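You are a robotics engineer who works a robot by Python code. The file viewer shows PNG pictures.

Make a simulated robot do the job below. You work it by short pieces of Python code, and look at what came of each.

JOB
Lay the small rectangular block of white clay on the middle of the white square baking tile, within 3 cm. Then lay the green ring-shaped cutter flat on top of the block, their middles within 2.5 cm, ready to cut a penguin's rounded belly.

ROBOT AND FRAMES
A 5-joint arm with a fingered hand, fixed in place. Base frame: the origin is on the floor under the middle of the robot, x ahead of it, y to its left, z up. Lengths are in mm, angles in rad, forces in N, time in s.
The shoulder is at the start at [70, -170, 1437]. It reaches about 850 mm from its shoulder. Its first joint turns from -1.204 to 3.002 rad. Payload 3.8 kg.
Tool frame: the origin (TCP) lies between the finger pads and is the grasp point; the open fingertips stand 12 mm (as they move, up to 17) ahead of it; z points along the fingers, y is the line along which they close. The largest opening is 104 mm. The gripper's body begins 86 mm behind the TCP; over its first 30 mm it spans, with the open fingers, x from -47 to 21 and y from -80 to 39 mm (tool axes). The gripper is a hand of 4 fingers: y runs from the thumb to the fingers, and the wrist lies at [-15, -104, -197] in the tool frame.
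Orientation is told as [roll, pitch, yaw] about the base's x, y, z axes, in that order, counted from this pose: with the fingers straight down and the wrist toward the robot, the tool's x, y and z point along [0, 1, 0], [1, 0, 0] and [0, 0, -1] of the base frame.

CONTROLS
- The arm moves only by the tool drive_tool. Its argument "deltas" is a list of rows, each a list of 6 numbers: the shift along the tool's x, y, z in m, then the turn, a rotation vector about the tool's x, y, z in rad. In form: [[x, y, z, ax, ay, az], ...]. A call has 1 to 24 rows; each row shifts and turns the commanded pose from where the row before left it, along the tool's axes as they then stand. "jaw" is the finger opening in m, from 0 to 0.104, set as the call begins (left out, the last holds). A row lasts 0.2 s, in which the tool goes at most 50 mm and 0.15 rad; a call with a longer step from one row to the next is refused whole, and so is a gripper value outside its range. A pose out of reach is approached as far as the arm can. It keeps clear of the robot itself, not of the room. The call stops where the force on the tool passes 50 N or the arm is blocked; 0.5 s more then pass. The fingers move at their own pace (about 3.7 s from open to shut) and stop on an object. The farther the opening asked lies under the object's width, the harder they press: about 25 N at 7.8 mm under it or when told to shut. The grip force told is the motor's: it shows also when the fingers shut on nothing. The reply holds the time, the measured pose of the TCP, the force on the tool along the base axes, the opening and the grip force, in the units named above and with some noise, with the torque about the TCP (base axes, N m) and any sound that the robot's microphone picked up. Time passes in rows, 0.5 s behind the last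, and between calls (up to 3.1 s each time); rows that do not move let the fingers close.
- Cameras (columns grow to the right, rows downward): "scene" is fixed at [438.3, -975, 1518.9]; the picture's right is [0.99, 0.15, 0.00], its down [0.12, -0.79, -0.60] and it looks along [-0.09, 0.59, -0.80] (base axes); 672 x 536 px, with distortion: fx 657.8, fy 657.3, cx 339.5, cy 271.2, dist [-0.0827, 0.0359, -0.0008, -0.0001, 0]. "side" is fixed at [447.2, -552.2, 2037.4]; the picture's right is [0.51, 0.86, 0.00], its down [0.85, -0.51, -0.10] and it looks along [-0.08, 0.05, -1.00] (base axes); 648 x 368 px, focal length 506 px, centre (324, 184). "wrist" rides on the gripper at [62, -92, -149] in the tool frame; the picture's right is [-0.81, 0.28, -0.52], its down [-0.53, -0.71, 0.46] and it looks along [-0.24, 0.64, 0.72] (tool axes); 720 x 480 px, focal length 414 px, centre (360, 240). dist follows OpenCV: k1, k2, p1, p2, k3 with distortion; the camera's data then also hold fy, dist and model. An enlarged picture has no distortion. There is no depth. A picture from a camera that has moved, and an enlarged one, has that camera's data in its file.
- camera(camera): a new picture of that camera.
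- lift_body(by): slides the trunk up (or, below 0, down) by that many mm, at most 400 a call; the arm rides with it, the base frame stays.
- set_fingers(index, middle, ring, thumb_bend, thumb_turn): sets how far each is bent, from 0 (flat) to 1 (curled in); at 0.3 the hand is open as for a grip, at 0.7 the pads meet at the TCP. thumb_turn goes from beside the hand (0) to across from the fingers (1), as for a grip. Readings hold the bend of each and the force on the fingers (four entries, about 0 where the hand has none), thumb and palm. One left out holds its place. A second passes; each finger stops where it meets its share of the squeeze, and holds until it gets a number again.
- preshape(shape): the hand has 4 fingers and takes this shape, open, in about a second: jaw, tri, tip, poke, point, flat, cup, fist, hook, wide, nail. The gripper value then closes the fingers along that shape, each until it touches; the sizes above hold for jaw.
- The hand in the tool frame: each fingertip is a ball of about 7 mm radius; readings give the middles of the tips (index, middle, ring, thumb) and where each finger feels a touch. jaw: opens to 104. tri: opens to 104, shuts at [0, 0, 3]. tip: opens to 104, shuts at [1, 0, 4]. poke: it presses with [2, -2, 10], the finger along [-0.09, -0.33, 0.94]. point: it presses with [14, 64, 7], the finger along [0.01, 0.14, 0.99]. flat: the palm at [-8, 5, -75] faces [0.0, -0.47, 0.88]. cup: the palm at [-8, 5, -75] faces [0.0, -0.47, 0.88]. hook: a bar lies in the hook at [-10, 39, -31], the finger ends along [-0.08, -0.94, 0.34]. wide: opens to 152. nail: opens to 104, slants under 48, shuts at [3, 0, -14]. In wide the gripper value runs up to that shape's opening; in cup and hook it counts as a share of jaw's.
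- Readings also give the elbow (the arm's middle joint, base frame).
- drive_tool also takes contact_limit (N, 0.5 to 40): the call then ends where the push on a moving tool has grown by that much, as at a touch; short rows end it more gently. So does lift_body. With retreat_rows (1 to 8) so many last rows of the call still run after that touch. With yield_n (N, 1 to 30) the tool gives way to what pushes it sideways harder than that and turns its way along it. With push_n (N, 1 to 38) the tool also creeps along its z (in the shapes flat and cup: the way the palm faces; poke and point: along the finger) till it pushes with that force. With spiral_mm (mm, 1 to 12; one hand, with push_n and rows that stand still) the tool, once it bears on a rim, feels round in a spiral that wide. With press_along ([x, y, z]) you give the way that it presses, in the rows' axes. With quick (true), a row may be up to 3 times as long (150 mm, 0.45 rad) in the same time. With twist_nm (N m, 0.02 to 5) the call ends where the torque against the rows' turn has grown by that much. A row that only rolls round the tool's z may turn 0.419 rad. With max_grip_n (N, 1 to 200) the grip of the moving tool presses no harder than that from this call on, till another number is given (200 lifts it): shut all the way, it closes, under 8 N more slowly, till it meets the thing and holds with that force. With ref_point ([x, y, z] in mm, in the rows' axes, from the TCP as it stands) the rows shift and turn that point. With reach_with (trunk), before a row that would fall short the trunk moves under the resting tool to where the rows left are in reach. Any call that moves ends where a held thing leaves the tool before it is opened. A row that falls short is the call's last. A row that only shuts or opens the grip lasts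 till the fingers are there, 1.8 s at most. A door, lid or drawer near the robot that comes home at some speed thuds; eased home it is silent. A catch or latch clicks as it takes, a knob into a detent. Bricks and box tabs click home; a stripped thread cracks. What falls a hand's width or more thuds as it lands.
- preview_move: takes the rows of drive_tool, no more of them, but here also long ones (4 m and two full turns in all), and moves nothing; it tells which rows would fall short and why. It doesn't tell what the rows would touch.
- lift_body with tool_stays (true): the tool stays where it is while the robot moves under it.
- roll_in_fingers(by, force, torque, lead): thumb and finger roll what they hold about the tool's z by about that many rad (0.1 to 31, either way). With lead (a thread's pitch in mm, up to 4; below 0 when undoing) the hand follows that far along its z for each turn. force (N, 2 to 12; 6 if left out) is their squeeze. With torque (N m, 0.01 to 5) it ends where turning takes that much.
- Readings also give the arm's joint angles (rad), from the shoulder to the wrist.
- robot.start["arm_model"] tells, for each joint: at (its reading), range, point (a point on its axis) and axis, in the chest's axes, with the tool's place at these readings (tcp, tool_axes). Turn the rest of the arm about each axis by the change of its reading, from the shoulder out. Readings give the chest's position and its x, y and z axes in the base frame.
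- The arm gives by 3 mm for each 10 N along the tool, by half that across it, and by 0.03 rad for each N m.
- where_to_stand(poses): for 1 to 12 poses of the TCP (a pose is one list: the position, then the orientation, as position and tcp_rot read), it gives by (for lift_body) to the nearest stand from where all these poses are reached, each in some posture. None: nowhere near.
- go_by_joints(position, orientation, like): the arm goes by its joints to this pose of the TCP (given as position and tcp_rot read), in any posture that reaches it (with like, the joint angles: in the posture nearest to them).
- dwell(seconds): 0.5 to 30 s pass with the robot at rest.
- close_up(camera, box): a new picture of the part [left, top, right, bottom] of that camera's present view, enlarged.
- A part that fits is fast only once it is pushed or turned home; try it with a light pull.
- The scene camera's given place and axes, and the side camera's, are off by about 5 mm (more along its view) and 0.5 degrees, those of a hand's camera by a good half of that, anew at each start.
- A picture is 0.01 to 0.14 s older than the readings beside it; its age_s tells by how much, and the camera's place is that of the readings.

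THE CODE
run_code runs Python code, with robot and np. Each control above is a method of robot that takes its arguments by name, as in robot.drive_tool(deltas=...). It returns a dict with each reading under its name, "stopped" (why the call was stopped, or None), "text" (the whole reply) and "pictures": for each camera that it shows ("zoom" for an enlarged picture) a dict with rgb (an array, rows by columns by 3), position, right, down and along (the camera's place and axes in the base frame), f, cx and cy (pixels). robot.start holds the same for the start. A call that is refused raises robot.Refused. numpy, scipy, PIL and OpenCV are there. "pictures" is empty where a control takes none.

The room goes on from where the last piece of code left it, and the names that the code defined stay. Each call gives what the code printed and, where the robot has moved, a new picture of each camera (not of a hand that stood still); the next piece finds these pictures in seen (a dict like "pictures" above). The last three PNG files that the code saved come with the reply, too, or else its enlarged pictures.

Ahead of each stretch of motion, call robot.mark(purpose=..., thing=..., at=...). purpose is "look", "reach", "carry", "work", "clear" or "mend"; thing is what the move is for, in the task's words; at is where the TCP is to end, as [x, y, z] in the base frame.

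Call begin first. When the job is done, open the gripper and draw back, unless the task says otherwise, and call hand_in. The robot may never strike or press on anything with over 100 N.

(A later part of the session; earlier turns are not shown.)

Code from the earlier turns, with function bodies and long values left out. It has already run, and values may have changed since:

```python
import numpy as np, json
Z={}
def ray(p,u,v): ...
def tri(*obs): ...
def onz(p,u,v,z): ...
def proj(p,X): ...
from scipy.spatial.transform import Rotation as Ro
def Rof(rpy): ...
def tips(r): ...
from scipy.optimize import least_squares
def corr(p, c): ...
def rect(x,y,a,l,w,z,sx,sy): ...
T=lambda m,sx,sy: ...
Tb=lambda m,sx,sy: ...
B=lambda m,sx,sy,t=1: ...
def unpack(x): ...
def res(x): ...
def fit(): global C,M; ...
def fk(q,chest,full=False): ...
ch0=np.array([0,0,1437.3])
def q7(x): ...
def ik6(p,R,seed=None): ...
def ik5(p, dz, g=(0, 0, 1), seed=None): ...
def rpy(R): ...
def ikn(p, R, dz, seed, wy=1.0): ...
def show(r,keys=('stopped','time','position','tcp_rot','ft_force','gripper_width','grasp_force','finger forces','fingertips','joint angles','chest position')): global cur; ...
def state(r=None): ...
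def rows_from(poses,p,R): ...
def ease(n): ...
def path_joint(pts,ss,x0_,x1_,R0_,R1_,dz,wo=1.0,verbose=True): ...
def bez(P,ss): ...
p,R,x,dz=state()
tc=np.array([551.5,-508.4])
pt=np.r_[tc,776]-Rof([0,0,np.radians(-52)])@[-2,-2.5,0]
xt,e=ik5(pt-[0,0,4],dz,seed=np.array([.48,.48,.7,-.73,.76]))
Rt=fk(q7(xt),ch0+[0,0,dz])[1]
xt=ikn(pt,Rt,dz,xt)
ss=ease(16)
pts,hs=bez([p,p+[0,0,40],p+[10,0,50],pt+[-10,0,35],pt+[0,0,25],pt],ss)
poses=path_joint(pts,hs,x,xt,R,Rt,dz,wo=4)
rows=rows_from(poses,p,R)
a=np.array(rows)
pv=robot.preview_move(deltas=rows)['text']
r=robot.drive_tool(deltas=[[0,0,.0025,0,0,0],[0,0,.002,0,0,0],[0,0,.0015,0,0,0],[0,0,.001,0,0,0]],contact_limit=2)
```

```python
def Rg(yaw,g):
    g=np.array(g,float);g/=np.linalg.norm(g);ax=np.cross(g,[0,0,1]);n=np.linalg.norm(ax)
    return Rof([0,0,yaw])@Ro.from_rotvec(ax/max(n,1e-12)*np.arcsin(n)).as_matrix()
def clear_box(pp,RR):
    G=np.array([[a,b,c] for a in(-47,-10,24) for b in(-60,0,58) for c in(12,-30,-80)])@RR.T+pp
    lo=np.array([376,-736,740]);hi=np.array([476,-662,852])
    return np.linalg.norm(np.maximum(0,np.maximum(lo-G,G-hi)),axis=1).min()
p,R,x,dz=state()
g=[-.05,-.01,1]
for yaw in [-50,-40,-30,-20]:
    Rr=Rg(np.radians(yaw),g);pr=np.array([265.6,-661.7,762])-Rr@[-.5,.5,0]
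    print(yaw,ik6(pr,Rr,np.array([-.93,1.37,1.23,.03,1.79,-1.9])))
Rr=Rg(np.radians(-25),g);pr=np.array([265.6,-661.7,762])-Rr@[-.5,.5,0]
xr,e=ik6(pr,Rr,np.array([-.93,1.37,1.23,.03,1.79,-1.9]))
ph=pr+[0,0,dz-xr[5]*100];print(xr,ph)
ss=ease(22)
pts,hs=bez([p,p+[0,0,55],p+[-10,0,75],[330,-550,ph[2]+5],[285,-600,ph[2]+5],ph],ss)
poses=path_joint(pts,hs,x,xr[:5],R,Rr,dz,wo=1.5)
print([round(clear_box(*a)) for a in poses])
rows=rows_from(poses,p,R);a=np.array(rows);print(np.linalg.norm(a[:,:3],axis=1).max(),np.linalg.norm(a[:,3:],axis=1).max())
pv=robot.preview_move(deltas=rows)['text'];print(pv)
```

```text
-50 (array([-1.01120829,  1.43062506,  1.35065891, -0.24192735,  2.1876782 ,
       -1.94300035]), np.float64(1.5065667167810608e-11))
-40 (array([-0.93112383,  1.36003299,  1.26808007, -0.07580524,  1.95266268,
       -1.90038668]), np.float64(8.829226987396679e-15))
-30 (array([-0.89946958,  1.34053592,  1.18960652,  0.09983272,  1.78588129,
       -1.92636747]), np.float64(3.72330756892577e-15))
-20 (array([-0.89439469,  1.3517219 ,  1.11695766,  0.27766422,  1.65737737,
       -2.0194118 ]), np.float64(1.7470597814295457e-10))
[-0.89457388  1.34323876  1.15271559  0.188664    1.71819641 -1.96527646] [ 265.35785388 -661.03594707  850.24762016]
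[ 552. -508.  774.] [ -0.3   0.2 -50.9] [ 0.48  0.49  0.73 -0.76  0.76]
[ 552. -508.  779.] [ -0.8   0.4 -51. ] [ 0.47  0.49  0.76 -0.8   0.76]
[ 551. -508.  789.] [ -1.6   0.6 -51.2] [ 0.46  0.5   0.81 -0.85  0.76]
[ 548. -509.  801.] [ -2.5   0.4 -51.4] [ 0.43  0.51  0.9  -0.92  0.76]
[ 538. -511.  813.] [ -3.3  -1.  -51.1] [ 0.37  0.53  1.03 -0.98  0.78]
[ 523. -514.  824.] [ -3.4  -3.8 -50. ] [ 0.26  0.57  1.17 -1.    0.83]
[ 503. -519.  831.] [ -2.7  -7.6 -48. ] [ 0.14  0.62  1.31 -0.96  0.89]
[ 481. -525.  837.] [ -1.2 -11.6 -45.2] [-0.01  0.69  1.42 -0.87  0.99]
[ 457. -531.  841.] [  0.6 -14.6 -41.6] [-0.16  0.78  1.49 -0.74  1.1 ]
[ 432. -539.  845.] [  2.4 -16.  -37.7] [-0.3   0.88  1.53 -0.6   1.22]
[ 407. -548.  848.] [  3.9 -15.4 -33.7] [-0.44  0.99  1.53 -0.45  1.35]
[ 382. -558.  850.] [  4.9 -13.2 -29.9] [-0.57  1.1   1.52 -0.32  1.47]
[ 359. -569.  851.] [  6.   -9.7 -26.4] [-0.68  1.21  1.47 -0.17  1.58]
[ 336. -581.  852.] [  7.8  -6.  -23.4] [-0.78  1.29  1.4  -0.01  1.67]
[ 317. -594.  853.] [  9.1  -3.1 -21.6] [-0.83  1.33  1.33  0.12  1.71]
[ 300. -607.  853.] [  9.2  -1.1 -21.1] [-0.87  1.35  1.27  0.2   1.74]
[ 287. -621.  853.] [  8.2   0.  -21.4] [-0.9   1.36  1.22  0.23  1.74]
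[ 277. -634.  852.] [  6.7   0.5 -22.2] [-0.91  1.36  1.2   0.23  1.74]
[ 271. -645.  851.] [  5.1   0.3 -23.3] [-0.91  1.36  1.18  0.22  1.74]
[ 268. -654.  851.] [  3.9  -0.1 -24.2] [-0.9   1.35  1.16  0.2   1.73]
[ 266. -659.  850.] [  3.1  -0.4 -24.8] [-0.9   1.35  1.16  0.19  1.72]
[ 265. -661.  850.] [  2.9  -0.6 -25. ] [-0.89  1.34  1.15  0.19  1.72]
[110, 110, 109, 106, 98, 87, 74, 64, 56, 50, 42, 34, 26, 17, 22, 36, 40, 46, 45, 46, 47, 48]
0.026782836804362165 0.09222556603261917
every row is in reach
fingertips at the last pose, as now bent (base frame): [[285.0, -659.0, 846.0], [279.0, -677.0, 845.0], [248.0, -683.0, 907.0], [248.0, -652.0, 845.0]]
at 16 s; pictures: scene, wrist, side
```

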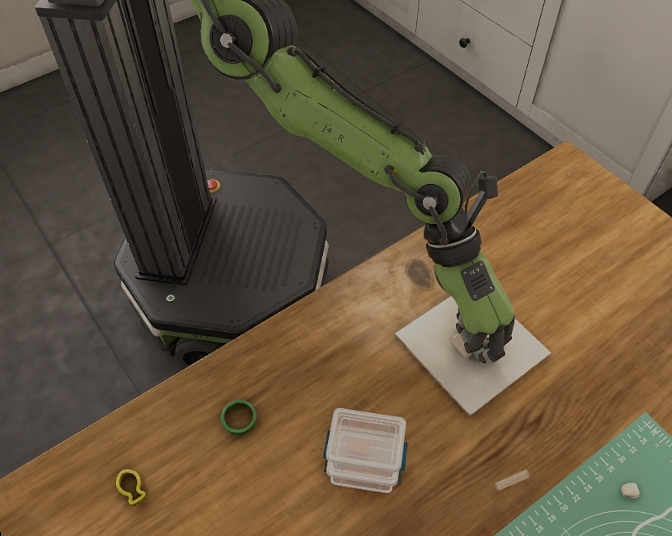

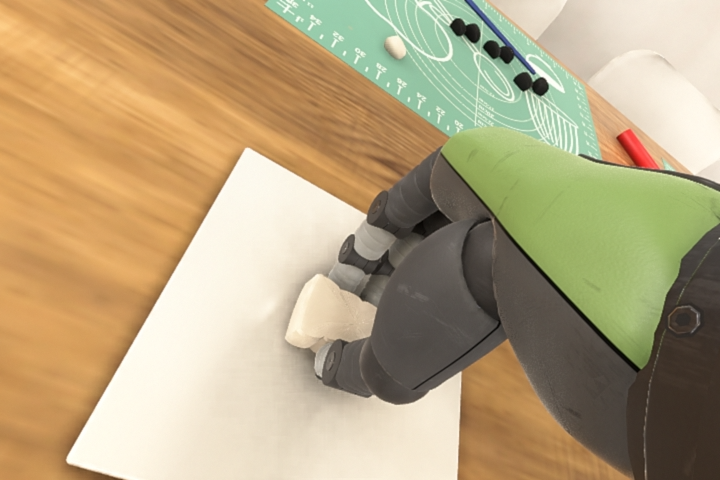

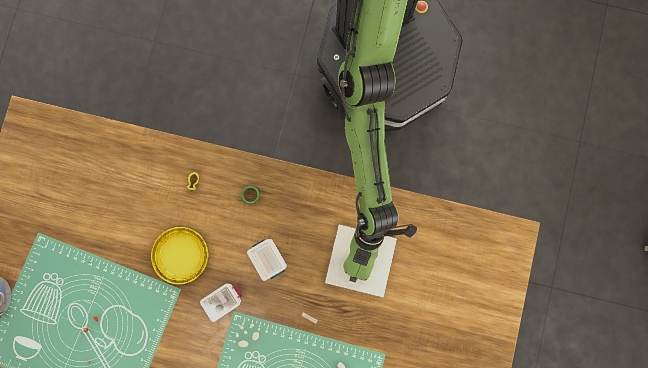

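```python
robot.mark(purpose='clear',thing='block of white clay',at=[552,-508,772])
r=robot.drive_tool(deltas=[[0]*6],jaw=0.062);show(r)
Z['x2']=robot.close_up(camera='wrist',box=[250,250,430,370])['pictures']['zoom']
```

```text
stopped None
time 16.7
position [552.6, -508.1, 771.3]
tcp_rot [0.001, 0.0, -0.885]
ft_force [-1.0, 0.8, 0.3]
gripper_width 60.5
grasp_force 0.0
finger forces [0.0, 0.0, 0.0, 0.0, 0.0, 0.0]
fingertips [[9.4, 38.4, 4.0], [-8.6, 37.8, 3.8], [-25.4, -7.0, -55.4], [-0.2, -39.1, 3.2]]
joint angles [0.483, 0.483, 0.0, 0.702, 0.0, -0.735, 0.757]
chest position [0.8, -0.4, 1329.0]
mean force [0.19, -0.11, 0.07]
joints allow a turn about the tool's z of [0.0, 0.0]
at 17 s; pictures: scene, wrist, side, 046_zoom.png
```

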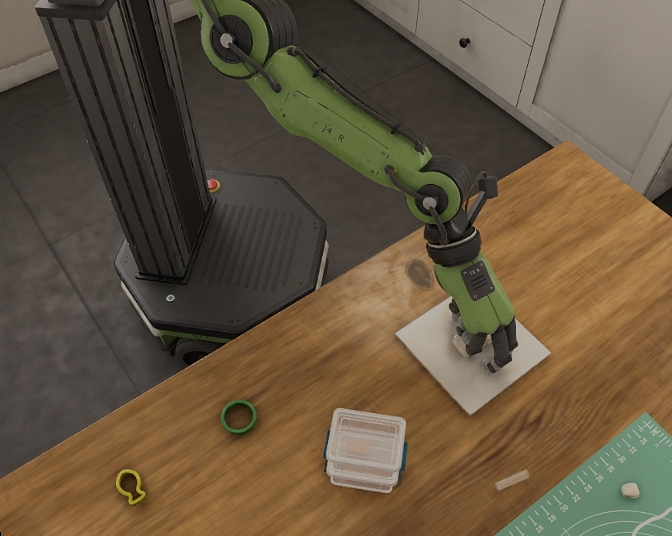

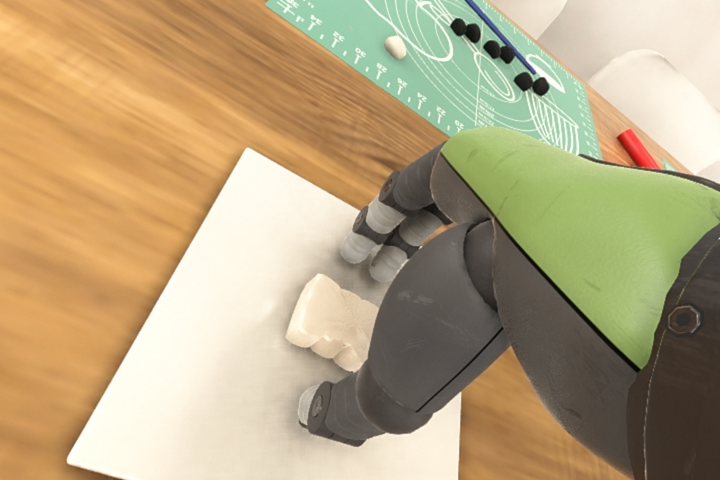

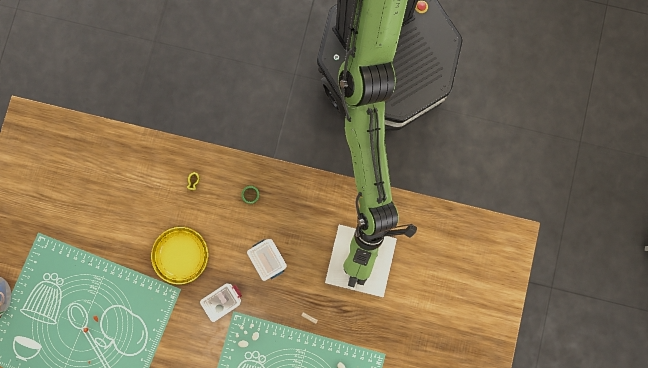

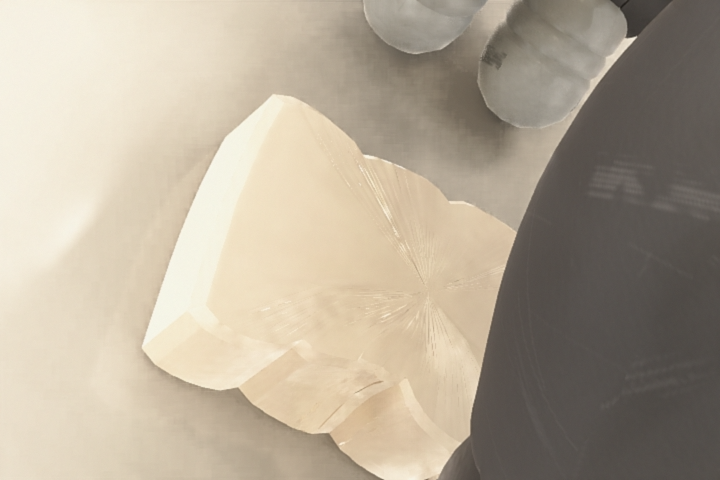

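```python
Z['wb4']=Z['x2'];Z['w4']=seen['wrist']
p,R,x,dz=state()
g=[-.035,-.01,1]
Rr=Rg(np.radians(-25),g);pr=np.array([265.6,-661.7,762])-Rr@[0,0,0]
xr,e=ik6(pr,Rr,np.array([-.93,1.37,1.23,.03,1.79,-1.9]))
ph=pr+[0,0,dz-xr[5]*100];print(xr,ph)
ss=ease(22)
pts,hs=bez([p,p+[0,0,55],p+[-10,0,75],[310,-515,ph[2]+5],[265,-580,ph[2]+5],ph],ss)
poses=path_joint(pts,hs,x,xr[:5],R,Rr,dz,wo=1.5,verbose=False)
cl=[round(clear_box(*a)) for a in poses];print(cl)
rows=rows_from(poses,p,R);a=np.array(rows);print(np.linalg.norm(a[:,:3],axis=1).max(),np.linalg.norm(a[:,3:],axis=1).max())
pv=robot.preview_move(deltas=rows)['text'];print(pv)
if 'every row is in reach' in pv and min(cl)>28:
    robot.mark(purpose='reach',thing='green ring-shaped cutter',at=[float(v) for v in pr.round(0)])
    r=robot.drive_tool(deltas=rows);show(r)
    Z['sb5']=robot.close_up(camera='scene',box=[430,310,514,377])['pictures']['zoom']
    Z['tb5']=robot.close_up(camera='side',box=[307,230,415,291])['pictures']['zoom']
    Z['wr5']=robot.close_up(camera='wrist',box=[190,310,370,430])['pictures']['zoom']
```

```text
[-0.89700664  1.34578975  1.16212524  0.16801171  1.71215929 -1.96016538] [ 265.6        -661.7         849.71653795]
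[110, 110, 109, 105, 98, 88, 78, 71, 67, 63, 58, 51, 44, 39, 42, 52, 54, 56, 50, 48, 47, 47]
0.02813641608459917 0.13637324294652034
every row is in reach
fingertips at the last pose, as now bent (base frame): [[305.0, -669.0, 846.0], [297.0, -685.0, 846.0], [248.0, -682.0, 904.0], [231.0, -644.0, 846.0]]
stopped None
time 21.5
position [266.3, -660.7, 848.9]
tcp_rot [0.03, -0.01, -0.44]
ft_force [-0.5, 0.5, 0.2]
gripper_width 60.5
grasp_force 0.2
finger forces [0.1, 0.1, 0.1, 0.0, 0.0, 0.0]
fingertips [[9.4, 38.4, 4.0], [-8.6, 37.8, 3.8], [-25.4, -7.0, -55.4], [-0.2, -39.1, 3.2]]
joint angles [-0.897, 1.346, 0.0, 1.173, 0.0, 0.15, 1.71]
chest position [0.7, -0.6, 1329.3]
joints allow a turn about the tool's z of [0.0, 0.0]
at 22 s; pictures: scene, wrist, side, 050_zoom.png, 051_zoom.png, 052_zoom.png
```

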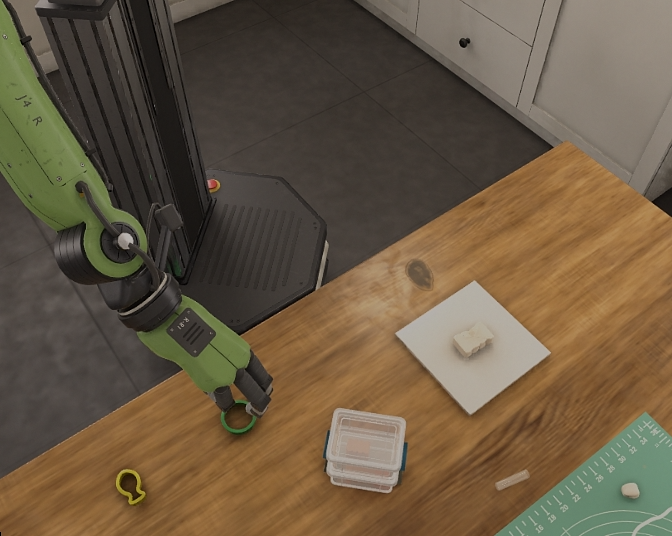

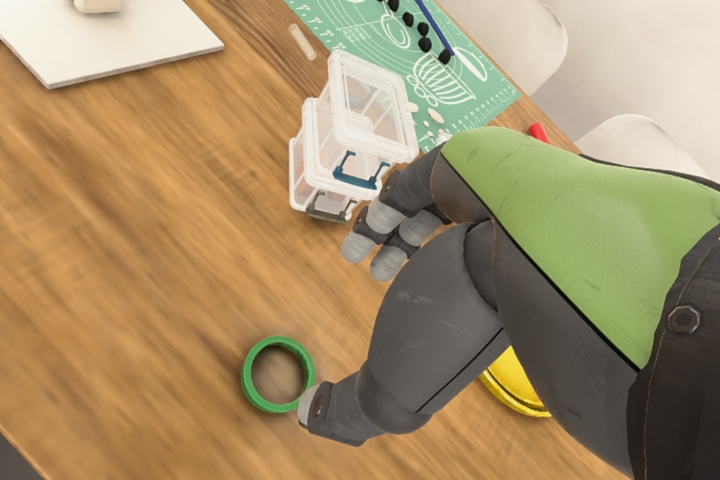

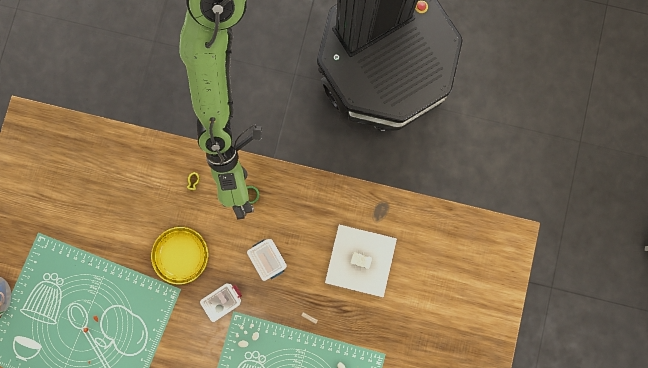

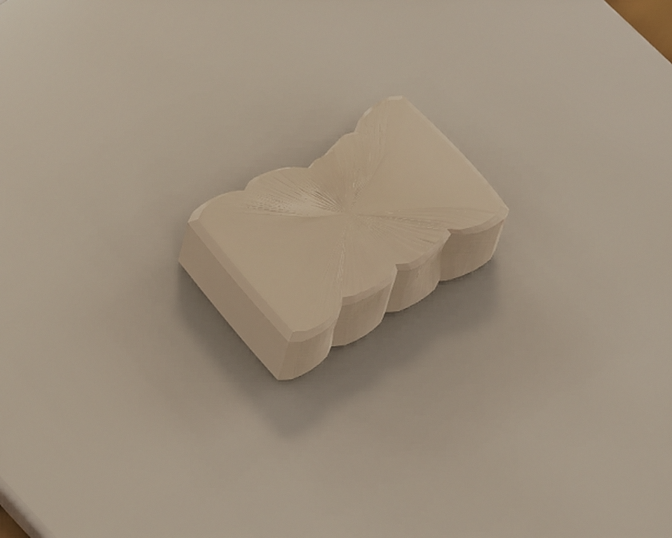

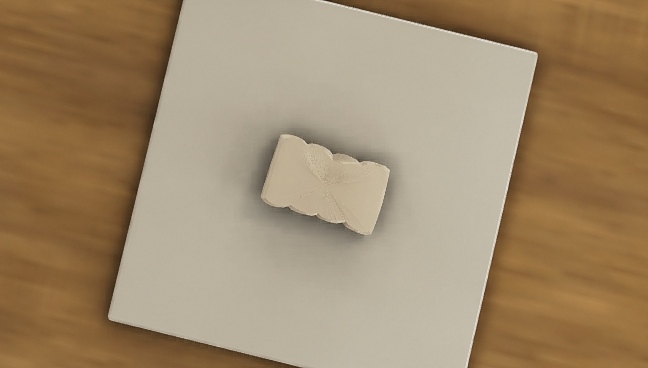

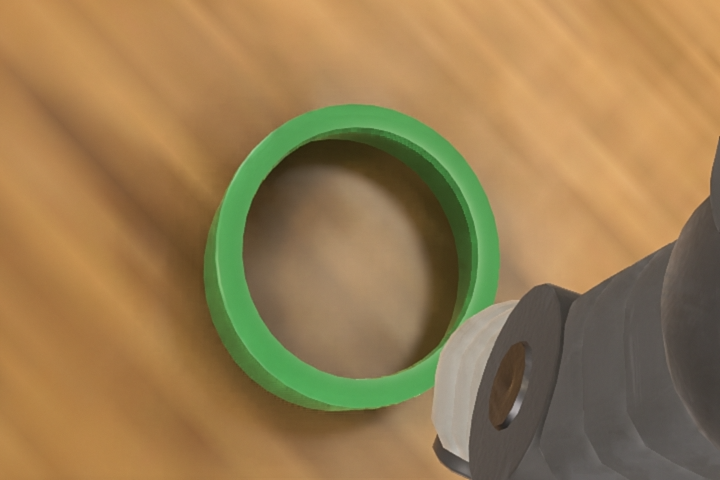

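```python
def circ(q,uv,z):
    P=np.array([onz(q,u,v,z)[:2] for u,v in uv]);s=least_squares(lambda a:np.linalg.norm(P-a[:2],axis=1)-a[2],np.r_[P.mean(0),20]);return s.x.round(1),np.abs(s.fun).max().round(2)
q=corr(Z['wr5'],C['w'])
for z in (759,760,762):
    print(z,circ(q,[(352,104),(499,255),(215,250),(360,406),(262,143),(455,150),(255,355)],z),circ(q,[(355,127),(478,255),(243,250),(362,379)],z))
print('bottom',[np.linalg.norm(onz(q,u,v,750)[:2]-[265.5,-662]).round(1) for u,v in [(204,270),(240,368),(330,411),(458,265),(330,140),(420,176)]])
b5=[tri((corr(Z['sb5'],C['s']),*a),(corr(Z['tb5'],C['t']),*b)) for a,b in [((189,222),(281,135)),((404,97),(390,167)),((508,210),(371,235)),((289,340),(261,199)),((345,212),(327,184))]]
for b in b5:print(b)
bc=np.mean([b[0] for b in b5[:4]],0);print(bc,M['tx'],M['ty'])
```

```text
759 (array([ 265.2, -661.1,   21.7]), np.float64(0.17)) (array([ 265.2, -661.3,   18.2]), np.float64(0.04))
760 (array([ 264.9, -660.8,   21.6]), np.float64(0.17)) (array([ 265. , -661. ,   18.1]), np.float64(0.04))
762 (array([ 264.4, -660. ,   21.5]), np.float64(0.17)) (array([ 264.5, -660.2,   17.9]), np.float64(0.04))
bottom [np.float64(21.8), np.float64(22.1), np.float64(21.4), np.float64(18.0), np.float64(18.7), np.float64(18.0)]
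(array([ 524.4, -513.4,  769.3]), [0.4, 0.4])
(array([ 559.5, -481.6,  767.3]), [0.8, 0.8])
(array([ 578. , -503. ,  769.2]), [0.1, 0.1])
(array([ 542.1, -534.2,  770.1]), [0.1, 0.1])
(array([ 550.8, -507.6,  769.3]), [0.1, 0.1])
[ 551.    -508.05   768.975] 552.0937814475137 -508.47344435492107
at 22 s; pictures: none, as the robot has not moved
```

```python
robot.mark(purpose='reach',thing='green ring-shaped cutter',at=[266,-661,761])
r=robot.lift_body(by=-75);show(r,('stopped','time','position','ft_force','chest position'))
r=robot.lift_body(by=float(760.3-r['position'][2]),contact_limit=2.5);show(r)
print(tips(r).round(1))
Z['x']=robot.close_up(camera='scene',box=[183,372,295,462])['pictures']['zoom']
Z['wr6']=robot.close_up(camera='wrist',box=[230,220,530,420])['pictures']['zoom']
```

```text
stopped None
time 22.9
position [266.2, -662.2, 774.0]
ft_force [0.4, -0.1, 0.2]
chest position [0.5, -0.1, 1254.8]
stopped the force on the tool changed by as much as was asked; the commanded pose is now the measured one
time 24.6
position [265.9, -661.9, 762.4]
tcp_rot [0.029, -0.015, -0.44]
ft_force [0.4, 0.3, 1.8]
gripper_width 61.2
grasp_force 0.1
finger forces [0.0, 0.6, 0.1, 0.0, 0.1, 0.1]
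fingertips [[9.4, 38.4, 4.0], [-8.6, 37.8, 3.8], [-25.4, -7.0, -55.4], [-0.2, -39.1, 3.2]]
joint angles [-0.894, 1.344, 0.0, 1.171, 0.0, 0.152, 1.709]
chest position [0.2, -1.1, 1242.2]
touch [None, [-12.9, 36.1, 11.6], None, None]
[[ 304.7 -669.7  759.3]
 [ 296.5 -685.7  758.9]
 [ 247.3 -683.   816.9]
 [ 230.5 -645.4  758.6]]
at 25 s; pictures: scene, wrist, side, 056_zoom.png, 057_zoom.png
```

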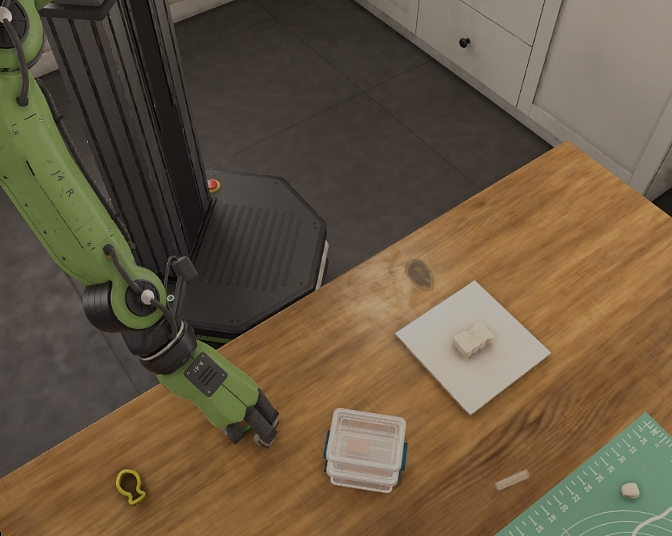

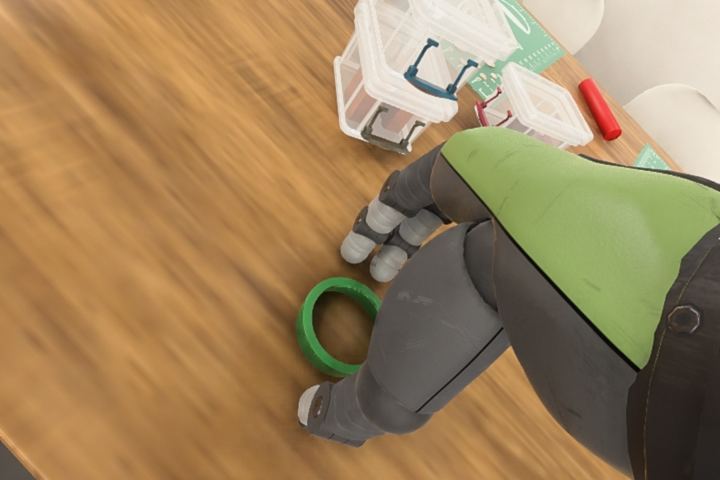

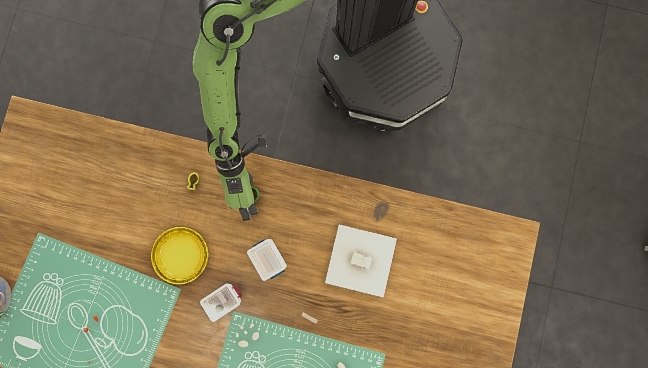

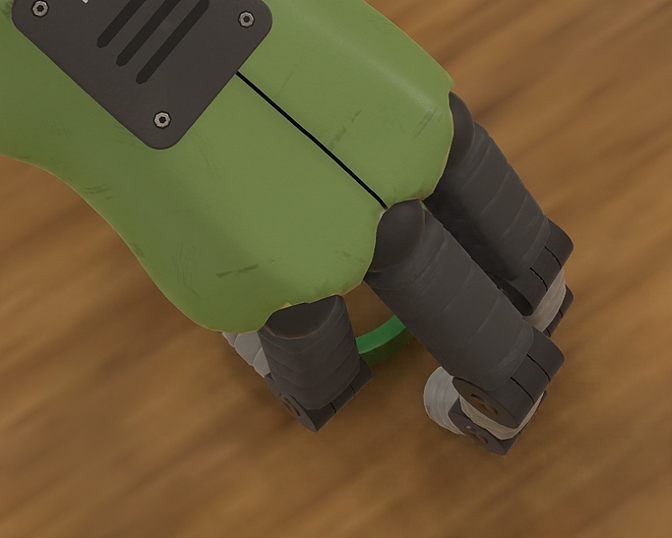

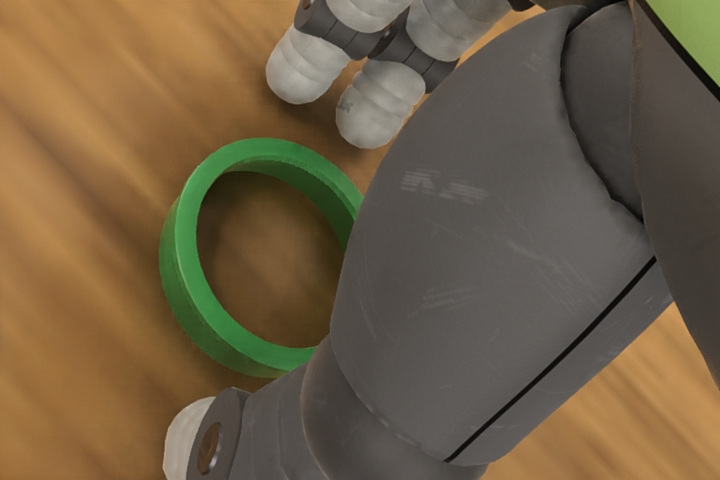

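```python
robot.mark(purpose='reach',thing='green ring-shaped cutter',at=[266,-662,762])
r=robot.drive_tool(deltas=[[0]*6],jaw=0.033,max_grip_n=5);show(r)
print(tips(r).round(1))
Z['wr7']=robot.close_up(camera='wrist',box=[250,260,430,380])['pictures']['zoom'];r_grip=r
```

```text
stopped None
time 25.7
position [265.7, -661.7, 762.5]
tcp_rot [0.03, -0.012, -0.441]
ft_force [-0.1, -0.2, -0.6]
gripper_width 38.9
grasp_force 5.0
finger forces [1.6, 2.1, 0.0, 0.0, 3.9, 0.1]
fingertips [[8.9, 26.3, 4.4], [-8.6, 25.8, 3.3], [-25.2, -6.4, -60.1], [0.2, -25.5, 3.0]]
joint angles [-0.895, 1.346, 0.0, 1.171, 0.0, 0.152, 1.71]
chest position [0.3, -1.1, 1242.2]
mean force [-0.22, -0.19, 0.85]
touch [[6.1, 20.5, 3.8], [-8.0, 20.9, 3.9], None, [-0.1, -19.4, 3.7]]
joints allow a turn about the tool's z of [0.0, 0.0]
[[ 293.4 -664.8  758.7]
 [ 285.4 -680.4  759.3]
 [ 247.7 -683.1  821.7]
 [ 242.8 -650.6  759.2]]
at 26 s; pictures: scene, wrist, side, 060_zoom.png
```

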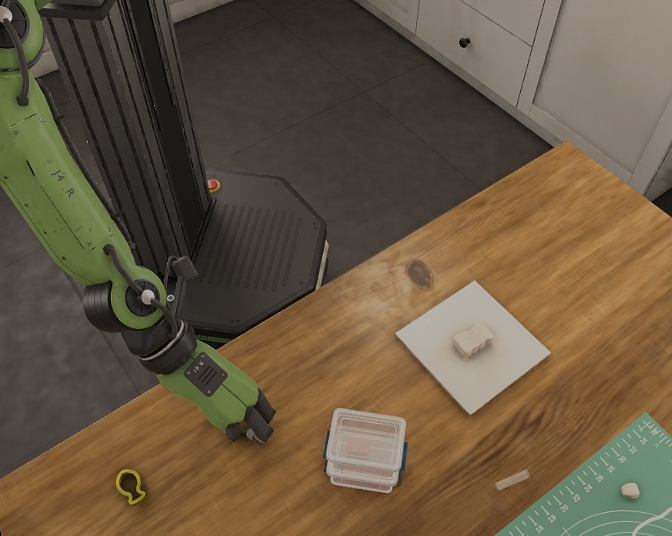

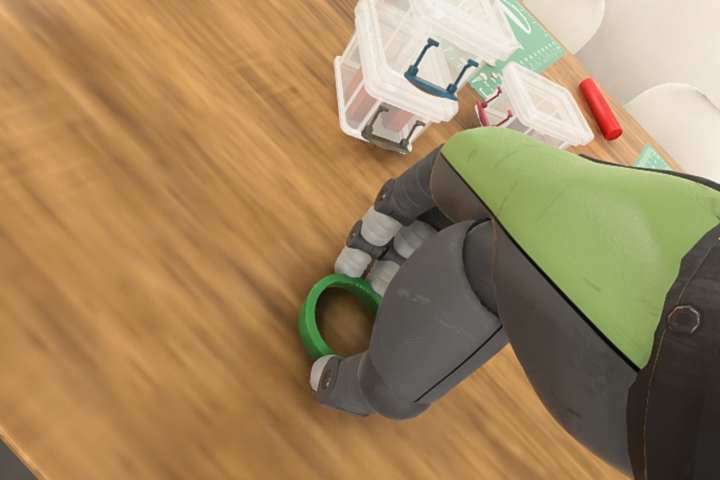

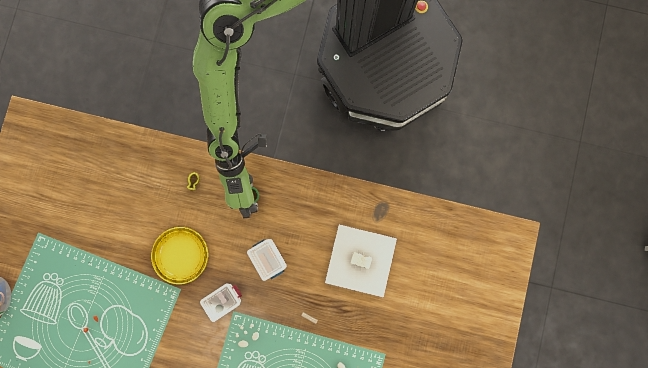

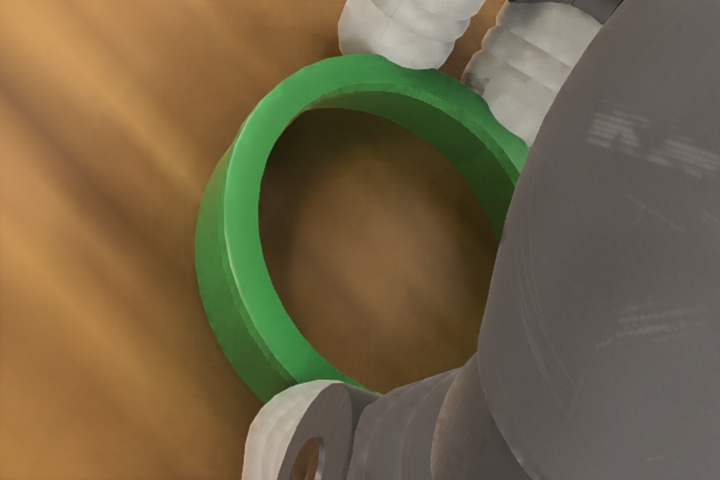

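```python
p,R,x,dz=state()
gr=R.T@[0,0,-1];print(gr,dz)
pt=np.r_[bc[:2],782]-Rg(np.radians(-60),gr)@[-.5,1.3,8]*[1,1,0]
xt,e=ik5(pt+[0,0,3],dz,g=gr,seed=np.array([.41,.56,1.15,-1.2,.94]));Rt=fk(q7(xt),ch0+[0,0,dz])[1];print(xt,e,np.degrees(rpy(Rt)))
ph=pt+[0,0,11]
xt=ikn(ph,Rt,dz,xt)
ss=ease(24)
pts,hs=bez([p,p+[0,0,45],p+[-15,40,50],[245,-500,815],[450,-500,825],ph+[0,0,28],ph],ss)
poses=path_joint(pts,hs,x,xt,R,Rt,dz,wo=1.5)
cl=[round(clear_box(*a)) for a in poses];print(cl)
rows=rows_from(poses,p,R);a=np.array(rows);print(np.linalg.norm(a[:,:3],axis=1).max(),np.linalg.norm(a[:,3:],axis=1).max())
pv=robot.preview_move(deltas=rows)['text'];print(pv)
```

```text
[-0.02999334 -0.01199971  0.99947807] -195.0999999999999
[ 0.39215609  0.56205151  1.18907342 -1.21380109  0.98514574] 3.799562354276631e-07 [  1.71887033  -0.68754875 -62.83516027]
[ 266. -662.  764.] [  1.8  -0.1 -24.9] [-0.91  1.36  1.17  0.17  1.72]
[ 266. -661.  769.] [  2.6   1.1 -23.8] [-0.93  1.39  1.15  0.21  1.75]
[ 265. -659.  777.] [  4.8   2.9 -21.8] [-0.97  1.42  1.12  0.3   1.79]
[ 264. -653.  787.] [  8.6   4.6 -19.4] [-0.98  1.45  1.08  0.43  1.82]
[ 263. -641.  795.] [ 13.2   5.7 -17. ] [-0.99  1.46  1.04  0.55  1.85]
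[ 265. -625.  802.] [ 17.6   6.2 -14.9] [-0.98  1.46  1.04  0.64  1.87]
[ 271. -607.  806.] [ 21.6   6.2 -13.2] [-0.97  1.46  1.05  0.69  1.88]
[ 282. -589.  810.] [ 24.8   5.7 -12.1] [-0.95  1.45  1.08  0.71  1.9 ]
[ 297. -571.  813.] [ 26.9   4.6 -11.6] [-0.93  1.45  1.13  0.69  1.92]
[ 316. -556.  814.] [ 27.9   3.2 -12. ] [-0.9   1.45  1.19  0.64  1.93]
[ 338. -543.  816.] [ 27.6   1.4 -13.2] [-0.86  1.45  1.25  0.55  1.94]
[ 362. -532.  817.] [ 25.9  -0.6 -15.3] [-0.83  1.45  1.34  0.41  1.94]
[ 386. -524.  817.] [ 21.6  -2.9 -18.6] [-0.8   1.46  1.45  0.19  1.93]
[ 411. -517.  818.] [ -2.8 -14.8 -46.2] [-0.37  0.99  1.85 -1.07  1.38]
[ 435. -513.  817.] [ -1.6 -14.  -50.2] [-0.22  0.88  1.8  -1.15  1.27]
[ 458. -509.  817.] [ -1.2 -12.  -54. ] [-0.08  0.79  1.72 -1.22  1.18]
[ 480. -507.  815.] [ -1.1  -9.5 -57. ] [ 0.05  0.72  1.63 -1.28  1.11]
[ 499. -506.  814.] [ -0.9  -6.9 -59.2] [ 0.15  0.67  1.54 -1.31  1.06]
[ 516. -506.  811.] [ -0.4  -4.8 -60.8] [ 0.24  0.63  1.45 -1.32  1.02]
[ 531. -506.  808.] [  0.1  -3.2 -61.9] [ 0.31  0.61  1.37 -1.31  1.  ]
[ 541. -506.  804.] [  0.7  -2.  -62.6] [ 0.35  0.59  1.3  -1.29  0.99]
[ 548. -507.  799.] [  1.2  -1.3 -62.9] [ 0.38  0.58  1.25 -1.26  0.99]
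[ 550. -507.  795.] [  1.5  -1.  -63. ] [ 0.39  0.57  1.22 -1.25  0.98]
[ 551. -507.  793.] [  1.5  -0.9 -63. ] [ 0.39  0.57  1.21 -1.24  0.98]
[47, 48, 47, 49, 53, 57, 53, 48, 35, 25, 31, 44, 57, 70, 74, 77, 79, 82, 86, 92, 97, 100, 101, 101]
0.026013702716037333 0.7169362712295178
would fall short: row 14, 15, 16, 17, 18, 19, 20, 21, 22, 23, 24 (row 14: the arm can't take that pose from this posture; short by 23.0 mm and 0.681 rad; another posture of the arm reaches the last pose; with reach_with the robot looks for a place from which the rows are in reach)
fingertips at the last pose, as now bent (base frame): [[571.0, -525.0, 789.0], [555.0, -533.0, 789.0], [524.0, -511.0, 852.0], [539.0, -483.0, 789.0]]
at 26 s; pictures: scene, wrist, side
```

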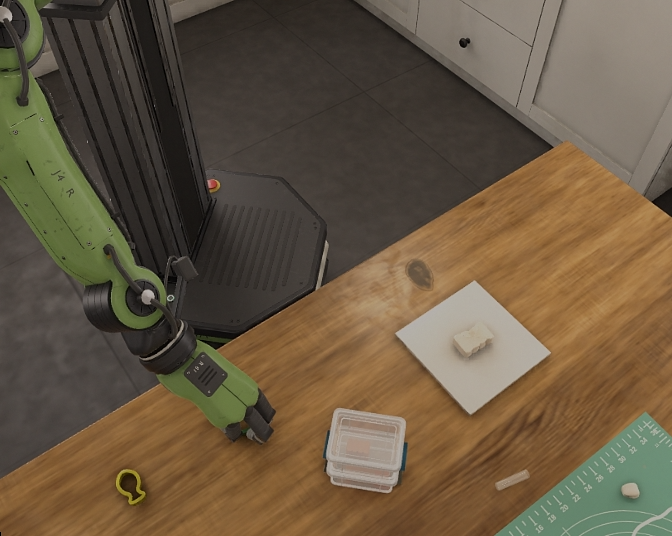

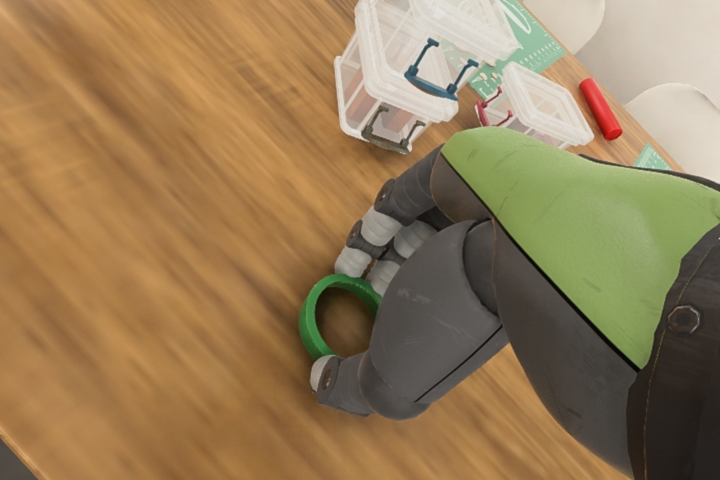

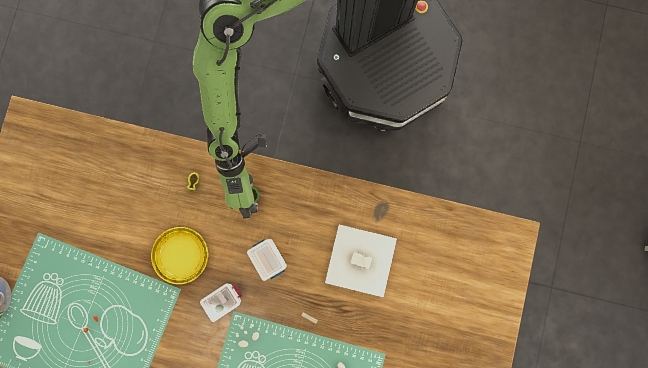

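```python
def plan_carry(p,R,x,dz,verbose=True):
    xt,e=ik5(pt+[0,0,5],dz,g=gr,seed=np.array([.45,.5,.85,-.9,.8]));Rt=fk(q7(xt),ch0+[0,0,dz])[1]
    ph=pt+[0,0,11];xt=ikn(ph,Rt,dz,xt)
    pts,hs=bez([p,[265,-580,p[2]+3],[310,-515,p[2]+3],ph+[-20,0,45],ph+[0,0,30],ph],ease(23))
    poses=path_joint(pts,hs,x,xt,R,Rt,dz,wo=1.0,verbose=verbose)
    cl=[round(clear_box(*a)) for a in poses]
    rows=rows_from(poses,p,R);a=np.array(rows);print(min(cl),np.linalg.norm(a[:,:3],axis=1).max(),np.linalg.norm(a[:,3:],axis=1).max())
    return rows,poses
for up in (75,88):
    plan_carry(p+[0,0,up],R,x,dz+up)
```

```text
[ 266. -660.  838.] [  1.8  -0.3 -24.9] [-0.9   1.35  1.17  0.16  1.71]
[ 266. -655.  838.] [  2.5   0.3 -24. ] [-0.91  1.36  1.18  0.18  1.72]
[ 266. -646.  838.] [  3.9   1.2 -22.6] [-0.93  1.37  1.18  0.21  1.73]
[ 268. -635.  838.] [  5.8   1.9 -20.9] [-0.94  1.38  1.19  0.25  1.74]
[ 272. -620.  839.] [  8.2   2.1 -19.2] [-0.94  1.38  1.21  0.28  1.74]
[ 279. -605.  839.] [ 10.4   1.7 -17.7] [-0.93  1.37  1.23  0.3   1.73]
[ 291. -589.  839.] [ 11.8   0.6 -16.8] [-0.9   1.36  1.27  0.29  1.72]
[ 306. -573.  839.] [ 11.9  -1.1 -16.8] [-0.87  1.35  1.33  0.22  1.7 ]
[ 325. -560.  839.] [  9.7  -3.3 -18. ] [-0.84  1.33  1.41  0.08  1.67]
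[ 347. -549.  838.] [  1.5  -7.  -24.1] [-0.75  1.26  1.59 -0.3   1.57]
[ 371. -539.  838.] [  1.9 -11.  -28.7] [-0.62  1.13  1.62 -0.43  1.47]
[ 395. -531.  837.] [  2.5 -13.6 -33.1] [-0.49  1.01  1.62 -0.53  1.37]
[ 419. -525.  835.] [  2.6 -14.6 -37.6] [-0.36  0.91  1.61 -0.64  1.27]
[ 443. -519.  833.] [  2.3 -14.2 -41.9] [-0.23  0.81  1.57 -0.76  1.18]
[ 466. -515.  831.] [  1.5 -12.4 -45.9] [-0.1   0.73  1.51 -0.86  1.1 ]
[ 487. -512.  828.] [  0.7  -9.7 -49.3] [ 0.03  0.66  1.43 -0.95  1.02]
[ 507. -510.  825.] [ -0.   -6.8 -51.9] [ 0.15  0.61  1.33 -1.01  0.96]
[ 524. -508.  820.] [ -0.3  -4.2 -53.8] [ 0.25  0.57  1.23 -1.03  0.92]
[ 537. -507.  815.] [ -0.1  -2.3 -54.8] [ 0.32  0.55  1.12 -1.02  0.89]
[ 546. -507.  808.] [  0.5  -1.3 -55.3] [ 0.37  0.53  1.04 -0.99  0.88]
[ 550. -507.  800.] [  1.1  -1.  -55.4] [ 0.39  0.52  0.98 -0.95  0.88]
[ 550. -507.  795.] [  1.4  -0.9 -55.4] [ 0.4   0.52  0.96 -0.93  0.88]
[ 551. -507.  793.] [  1.6  -0.9 -55.4] [ 0.4   0.52  0.95 -0.92  0.88]
38 0.02551593735897482 0.1974238218486672
[ 266. -660.  851.] [  1.9  -0.3 -24.9] [-0.9   1.35  1.17  0.16  1.71]
[ 266. -655.  851.] [  2.6   0.3 -23.9] [-0.91  1.36  1.18  0.18  1.72]
[ 266. -646.  851.] [  3.9   1.1 -22.5] [-0.93  1.37  1.18  0.21  1.73]
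[ 268. -635.  851.] [  5.9   1.8 -20.8] [-0.93  1.38  1.19  0.25  1.73]
[ 272. -620.  852.] [  8.3   2.  -19.1] [-0.93  1.37  1.2   0.29  1.73]
[ 279. -604.  852.] [ 10.4   1.4 -17.6] [-0.92  1.37  1.23  0.3   1.72]
[ 291. -588.  851.] [ 11.8   0.2 -16.8] [-0.9   1.35  1.27  0.29  1.71]
[ 307. -573.  851.] [ 11.8  -1.7 -16.9] [-0.86  1.33  1.33  0.22  1.69]
[ 326. -560.  850.] [  9.6  -4.  -18.3] [-0.82  1.31  1.41  0.07  1.65]
[ 348. -548.  848.] [  4.3  -7.5 -22.9] [-0.74  1.24  1.54 -0.2   1.56]
[ 371. -539.  846.] [  3.5 -11.4 -27.7] [-0.61  1.11  1.58 -0.36  1.45]
[ 396. -531.  844.] [  3.6 -13.9 -32.1] [-0.48  1.    1.59 -0.47  1.35]
[ 420. -525.  841.] [  3.5 -14.9 -36.5] [-0.36  0.89  1.57 -0.58  1.26]
[ 444. -519.  838.] [  2.9 -14.4 -40.7] [-0.23  0.8   1.54 -0.7   1.17]
[ 467. -515.  835.] [  2.  -12.6 -44.6] [-0.1   0.72  1.48 -0.81  1.08]
[ 488. -512.  831.] [  0.9  -9.8 -48. ] [ 0.03  0.65  1.4  -0.9   1.  ]
[ 507. -510.  827.] [ -0.   -6.7 -50.7] [ 0.15  0.6   1.29 -0.96  0.94]
[ 524. -508.  821.] [ -0.4  -4.  -52.5] [ 0.25  0.56  1.18 -0.98  0.9 ]
[ 537. -507.  815.] [ -0.2  -2.1 -53.6] [ 0.33  0.54  1.07 -0.97  0.87]
[ 546. -507.  808.] [  0.4  -1.2 -54. ] [ 0.38  0.52  0.98 -0.93  0.85]
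[ 550. -507.  800.] [  1.   -0.9 -54.1] [ 0.4   0.51  0.92 -0.89  0.85]
[ 550. -507.  795.] [  1.4  -0.9 -54. ] [ 0.41  0.51  0.89 -0.86  0.85]
[ 551. -507.  793.] [  1.6  -0.9 -54. ] [ 0.41  0.51  0.89 -0.86  0.85]
40 0.025634810905055785 0.14158774458129453
at 26 s; pictures: none, as the robot has not moved
```

```python
def plan_carry2(p,R,x,dz,verbose=True,n=23):
    ch=ch0+[0,0,dz]
    xt,e=ik5(pt+[0,0,5],dz,g=gr,seed=np.array([.45,.5,.85,-.9,.8]));Rt=fk(q7(xt),ch)[1]
    ph=pt+[0,0,11];xt=ikn(ph,Rt,dz,xt)
    ss=ease(n);ds=np.diff(np.r_[0,ss])
    pts,hs=bez([p,[268,-585,p[2]+3],[315,-520,p[2]+3],ph+[-20,0,45],ph+[0,0,30],ph],ss)
    def f(v):
        X=np.vstack([x,v.reshape(-1,5),xt]);F=[fk(q7(a),ch) for a in X]
        r=[(F[i+1][0]-pts[i])*.3 for i in range(n-1)]
        r+=[(X[i+1]-X[i])/np.sqrt(ds[i]) for i in range(n)]
        r+=[2*Ro.from_matrix(F[i+1][1]@F[i][1].T).as_rotvec()/np.sqrt(ds[i]) for i in range(n)]
        return np.concatenate(r)
    s=least_squares(f,np.array([x+(xt-x)*h for h in hs[:-1]]).ravel(),max_nfev=40)
    X=np.vstack([s.x.reshape(-1,5),xt]);poses=[fk(q7(a),ch) for a in X]
    if verbose:
        for (pp,RR),a in zip(poses,X):print(pp.round(0),np.degrees(rpy(RR)).round(1),a.round(2),round(clear_box(pp,RR)))
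    return poses
poses=plan_carry2(p+[0,0,80],R,x,dz+80)
a=np.array(rows_from(poses,p+[0,0,80],R));print(np.linalg.norm(a[:,:3],axis=1).max(),np.linalg.norm(a[:,3:],axis=1).max())
```

```text
[ 266. -660.  842.] [  1.9  -0.4 -25. ] [-0.9   1.35  1.17  0.16  1.72] 47
[ 266. -655.  843.] [  2.6   0.4 -24.5] [-0.92  1.36  1.18  0.17  1.73] 47
[ 267. -646.  843.] [  3.8   1.4 -23.8] [-0.93  1.38  1.19  0.18  1.75] 49
[ 269. -635.  843.] [  5.2   2.6 -23. ] [-0.95  1.4   1.22  0.2   1.78] 52
[ 274. -621.  844.] [  6.8   3.6 -22.1] [-0.97  1.41  1.24  0.21  1.81] 54
[ 282. -606.  844.] [  8.3   3.9 -21.6] [-0.97  1.42  1.28  0.19  1.82] 51
[ 294. -591.  844.] [  9.2   3.1 -21.8] [-0.95  1.42  1.34  0.14  1.83] 47
[ 310. -576.  843.] [  9.4   0.8 -23. ] [-0.91  1.39  1.4   0.06  1.81] 38
[ 329. -563.  843.] [  9.3  -2.8 -25.2] [-0.84  1.33  1.47 -0.06  1.76] 36
[ 351. -552.  842.] [  9.1  -7.1 -28.3] [-0.73  1.24  1.52 -0.18  1.68] 43
[ 374. -542.  841.] [  8.9 -10.9 -31.8] [-0.62  1.13  1.55 -0.3   1.58] 50
[ 397. -534.  839.] [  8.6 -13.7 -35.4] [-0.5   1.02  1.57 -0.42  1.47] 57
[ 421. -527.  838.] [  8.  -15.1 -38.9] [-0.38  0.92  1.56 -0.53  1.36] 62
[ 445. -521.  835.] [  7.3 -15.3 -42.2] [-0.26  0.83  1.53 -0.63  1.26] 67
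[ 468. -517.  833.] [  6.5 -14.5 -45.1] [-0.14  0.75  1.49 -0.72  1.17] 70
[ 489. -513.  829.] [  5.5 -12.8 -47.5] [-0.03  0.69  1.43 -0.79  1.1 ] 76
[ 508. -511.  825.] [  4.6 -10.7 -49.6] [ 0.07  0.63  1.35 -0.85  1.03] 84
[ 524. -509.  821.] [  3.8  -8.3 -51.2] [ 0.17  0.59  1.26 -0.89  0.97] 92
[ 538. -508.  815.] [  3.1  -6.  -52.5] [ 0.26  0.56  1.16 -0.91  0.93] 99
[ 546. -507.  807.] [  2.6  -3.9 -53.5] [ 0.33  0.54  1.06 -0.91  0.9 ] 104
[ 550. -507.  800.] [  2.1  -2.2 -54.3] [ 0.37  0.52  0.99 -0.9   0.88] 106
[ 550. -507.  795.] [  1.7  -1.2 -54.7] [ 0.4   0.51  0.94 -0.9   0.87] 106
[ 551. -507.  793.] [  1.6  -0.9 -54.9] [ 0.4   0.51  0.93 -0.89  0.87] 106
0.025287974333911566 0.09193975261541207
at 26 s; pictures: none, as the robot has not moved
```

```python
robot.mark(purpose='carry',thing='green ring-shaped cutter',at=[float(v) for v in pt.round(0)])
r=robot.lift_body(by=80);show(r)
Z['wr8']=robot.close_up(camera='wrist',box=[250,260,430,380])['pictures']['zoom']
def green(p):
    a=p['rgb'].astype(int);return (a[...,1]>a[...,0]+12)&(a[...,1]>a[...,2]+12)
m0,m1=green(Z['wr7']),green(Z['wr8']);iou=(m0&m1).sum()/(m0|m1).sum();print('iou',iou)
if r['stopped'] is None and r['finger forces'][4]>2 and iou>.6:
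    p,R,x,dz=state()
    poses=plan_carry2(p,R,x,dz,verbose=False)
    rows=rows_from(poses,p,R)
    pv=robot.preview_move(deltas=rows)['text'];print(pv)
    if 'every row is in reach' in pv:
        r=robot.drive_tool(deltas=rows);show(r)
        Z['wr9']=robot.close_up(camera='wrist',box=[250,260,430,380])['pictures']['zoom']
        Z['sr9']=robot.close_up(camera='scene',box=[420,290,532,380])['pictures']['zoom']
```

```text
stopped None
time 27.2
position [266.3, -661.0, 842.1]
tcp_rot [0.03, -0.011, -0.441]
ft_force [-0.1, 0.1, -0.1]
gripper_width 39.0
grasp_force 4.9
finger forces [1.6, 2.0, 0.0, 0.0, 3.6, 0.1]
fingertips [[8.9, 26.3, 4.4], [-8.6, 25.8, 3.3], [-24.4, -6.5, -64.4], [0.2, -25.5, 3.0]]
joint angles [-0.895, 1.344, 0.0, 1.171, 0.0, 0.15, 1.709]
chest position [0.1, -0.7, 1323.7]
touch [[6.6, 22.0, 4.1], [-8.7, 21.1, 3.2], None, [0.2, -20.7, 2.5]]
iou 0.9517233760494919
every row is in reach
fingertips at the last pose, as now bent (base frame): [[573.0, -522.0, 790.0], [558.0, -533.0, 790.0], [525.0, -516.0, 857.0], [535.0, -485.0, 790.0]]
stopped None
time 32.1
position [551.0, -506.7, 794.2]
tcp_rot [0.032, -0.021, -0.953]
ft_force [0.9, -0.1, 1.0]
gripper_width 38.2
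grasp_force 5.3
finger forces [1.2, 2.4, 0.0, 0.1, 3.8, 0.0]
fingertips [[8.9, 26.3, 4.4], [-8.6, 25.8, 3.3], [-24.9, -4.9, -63.8], [0.2, -25.5, 3.0]]
joint angles [0.396, 0.513, 0.0, 0.941, 0.0, -0.895, 0.869]
chest position [1.0, -0.7, 1322.8]
touch [[5.8, 21.3, 4.5], [-8.3, 21.0, 4.5], None, [-1.3, -19.8, 3.0]]
joints allow a turn about the tool's z of [0.0, 0.0]
at 32 s; pictures: scene, wrist, side, 065_zoom.png, 068_zoom.png, 069_zoom.png
```

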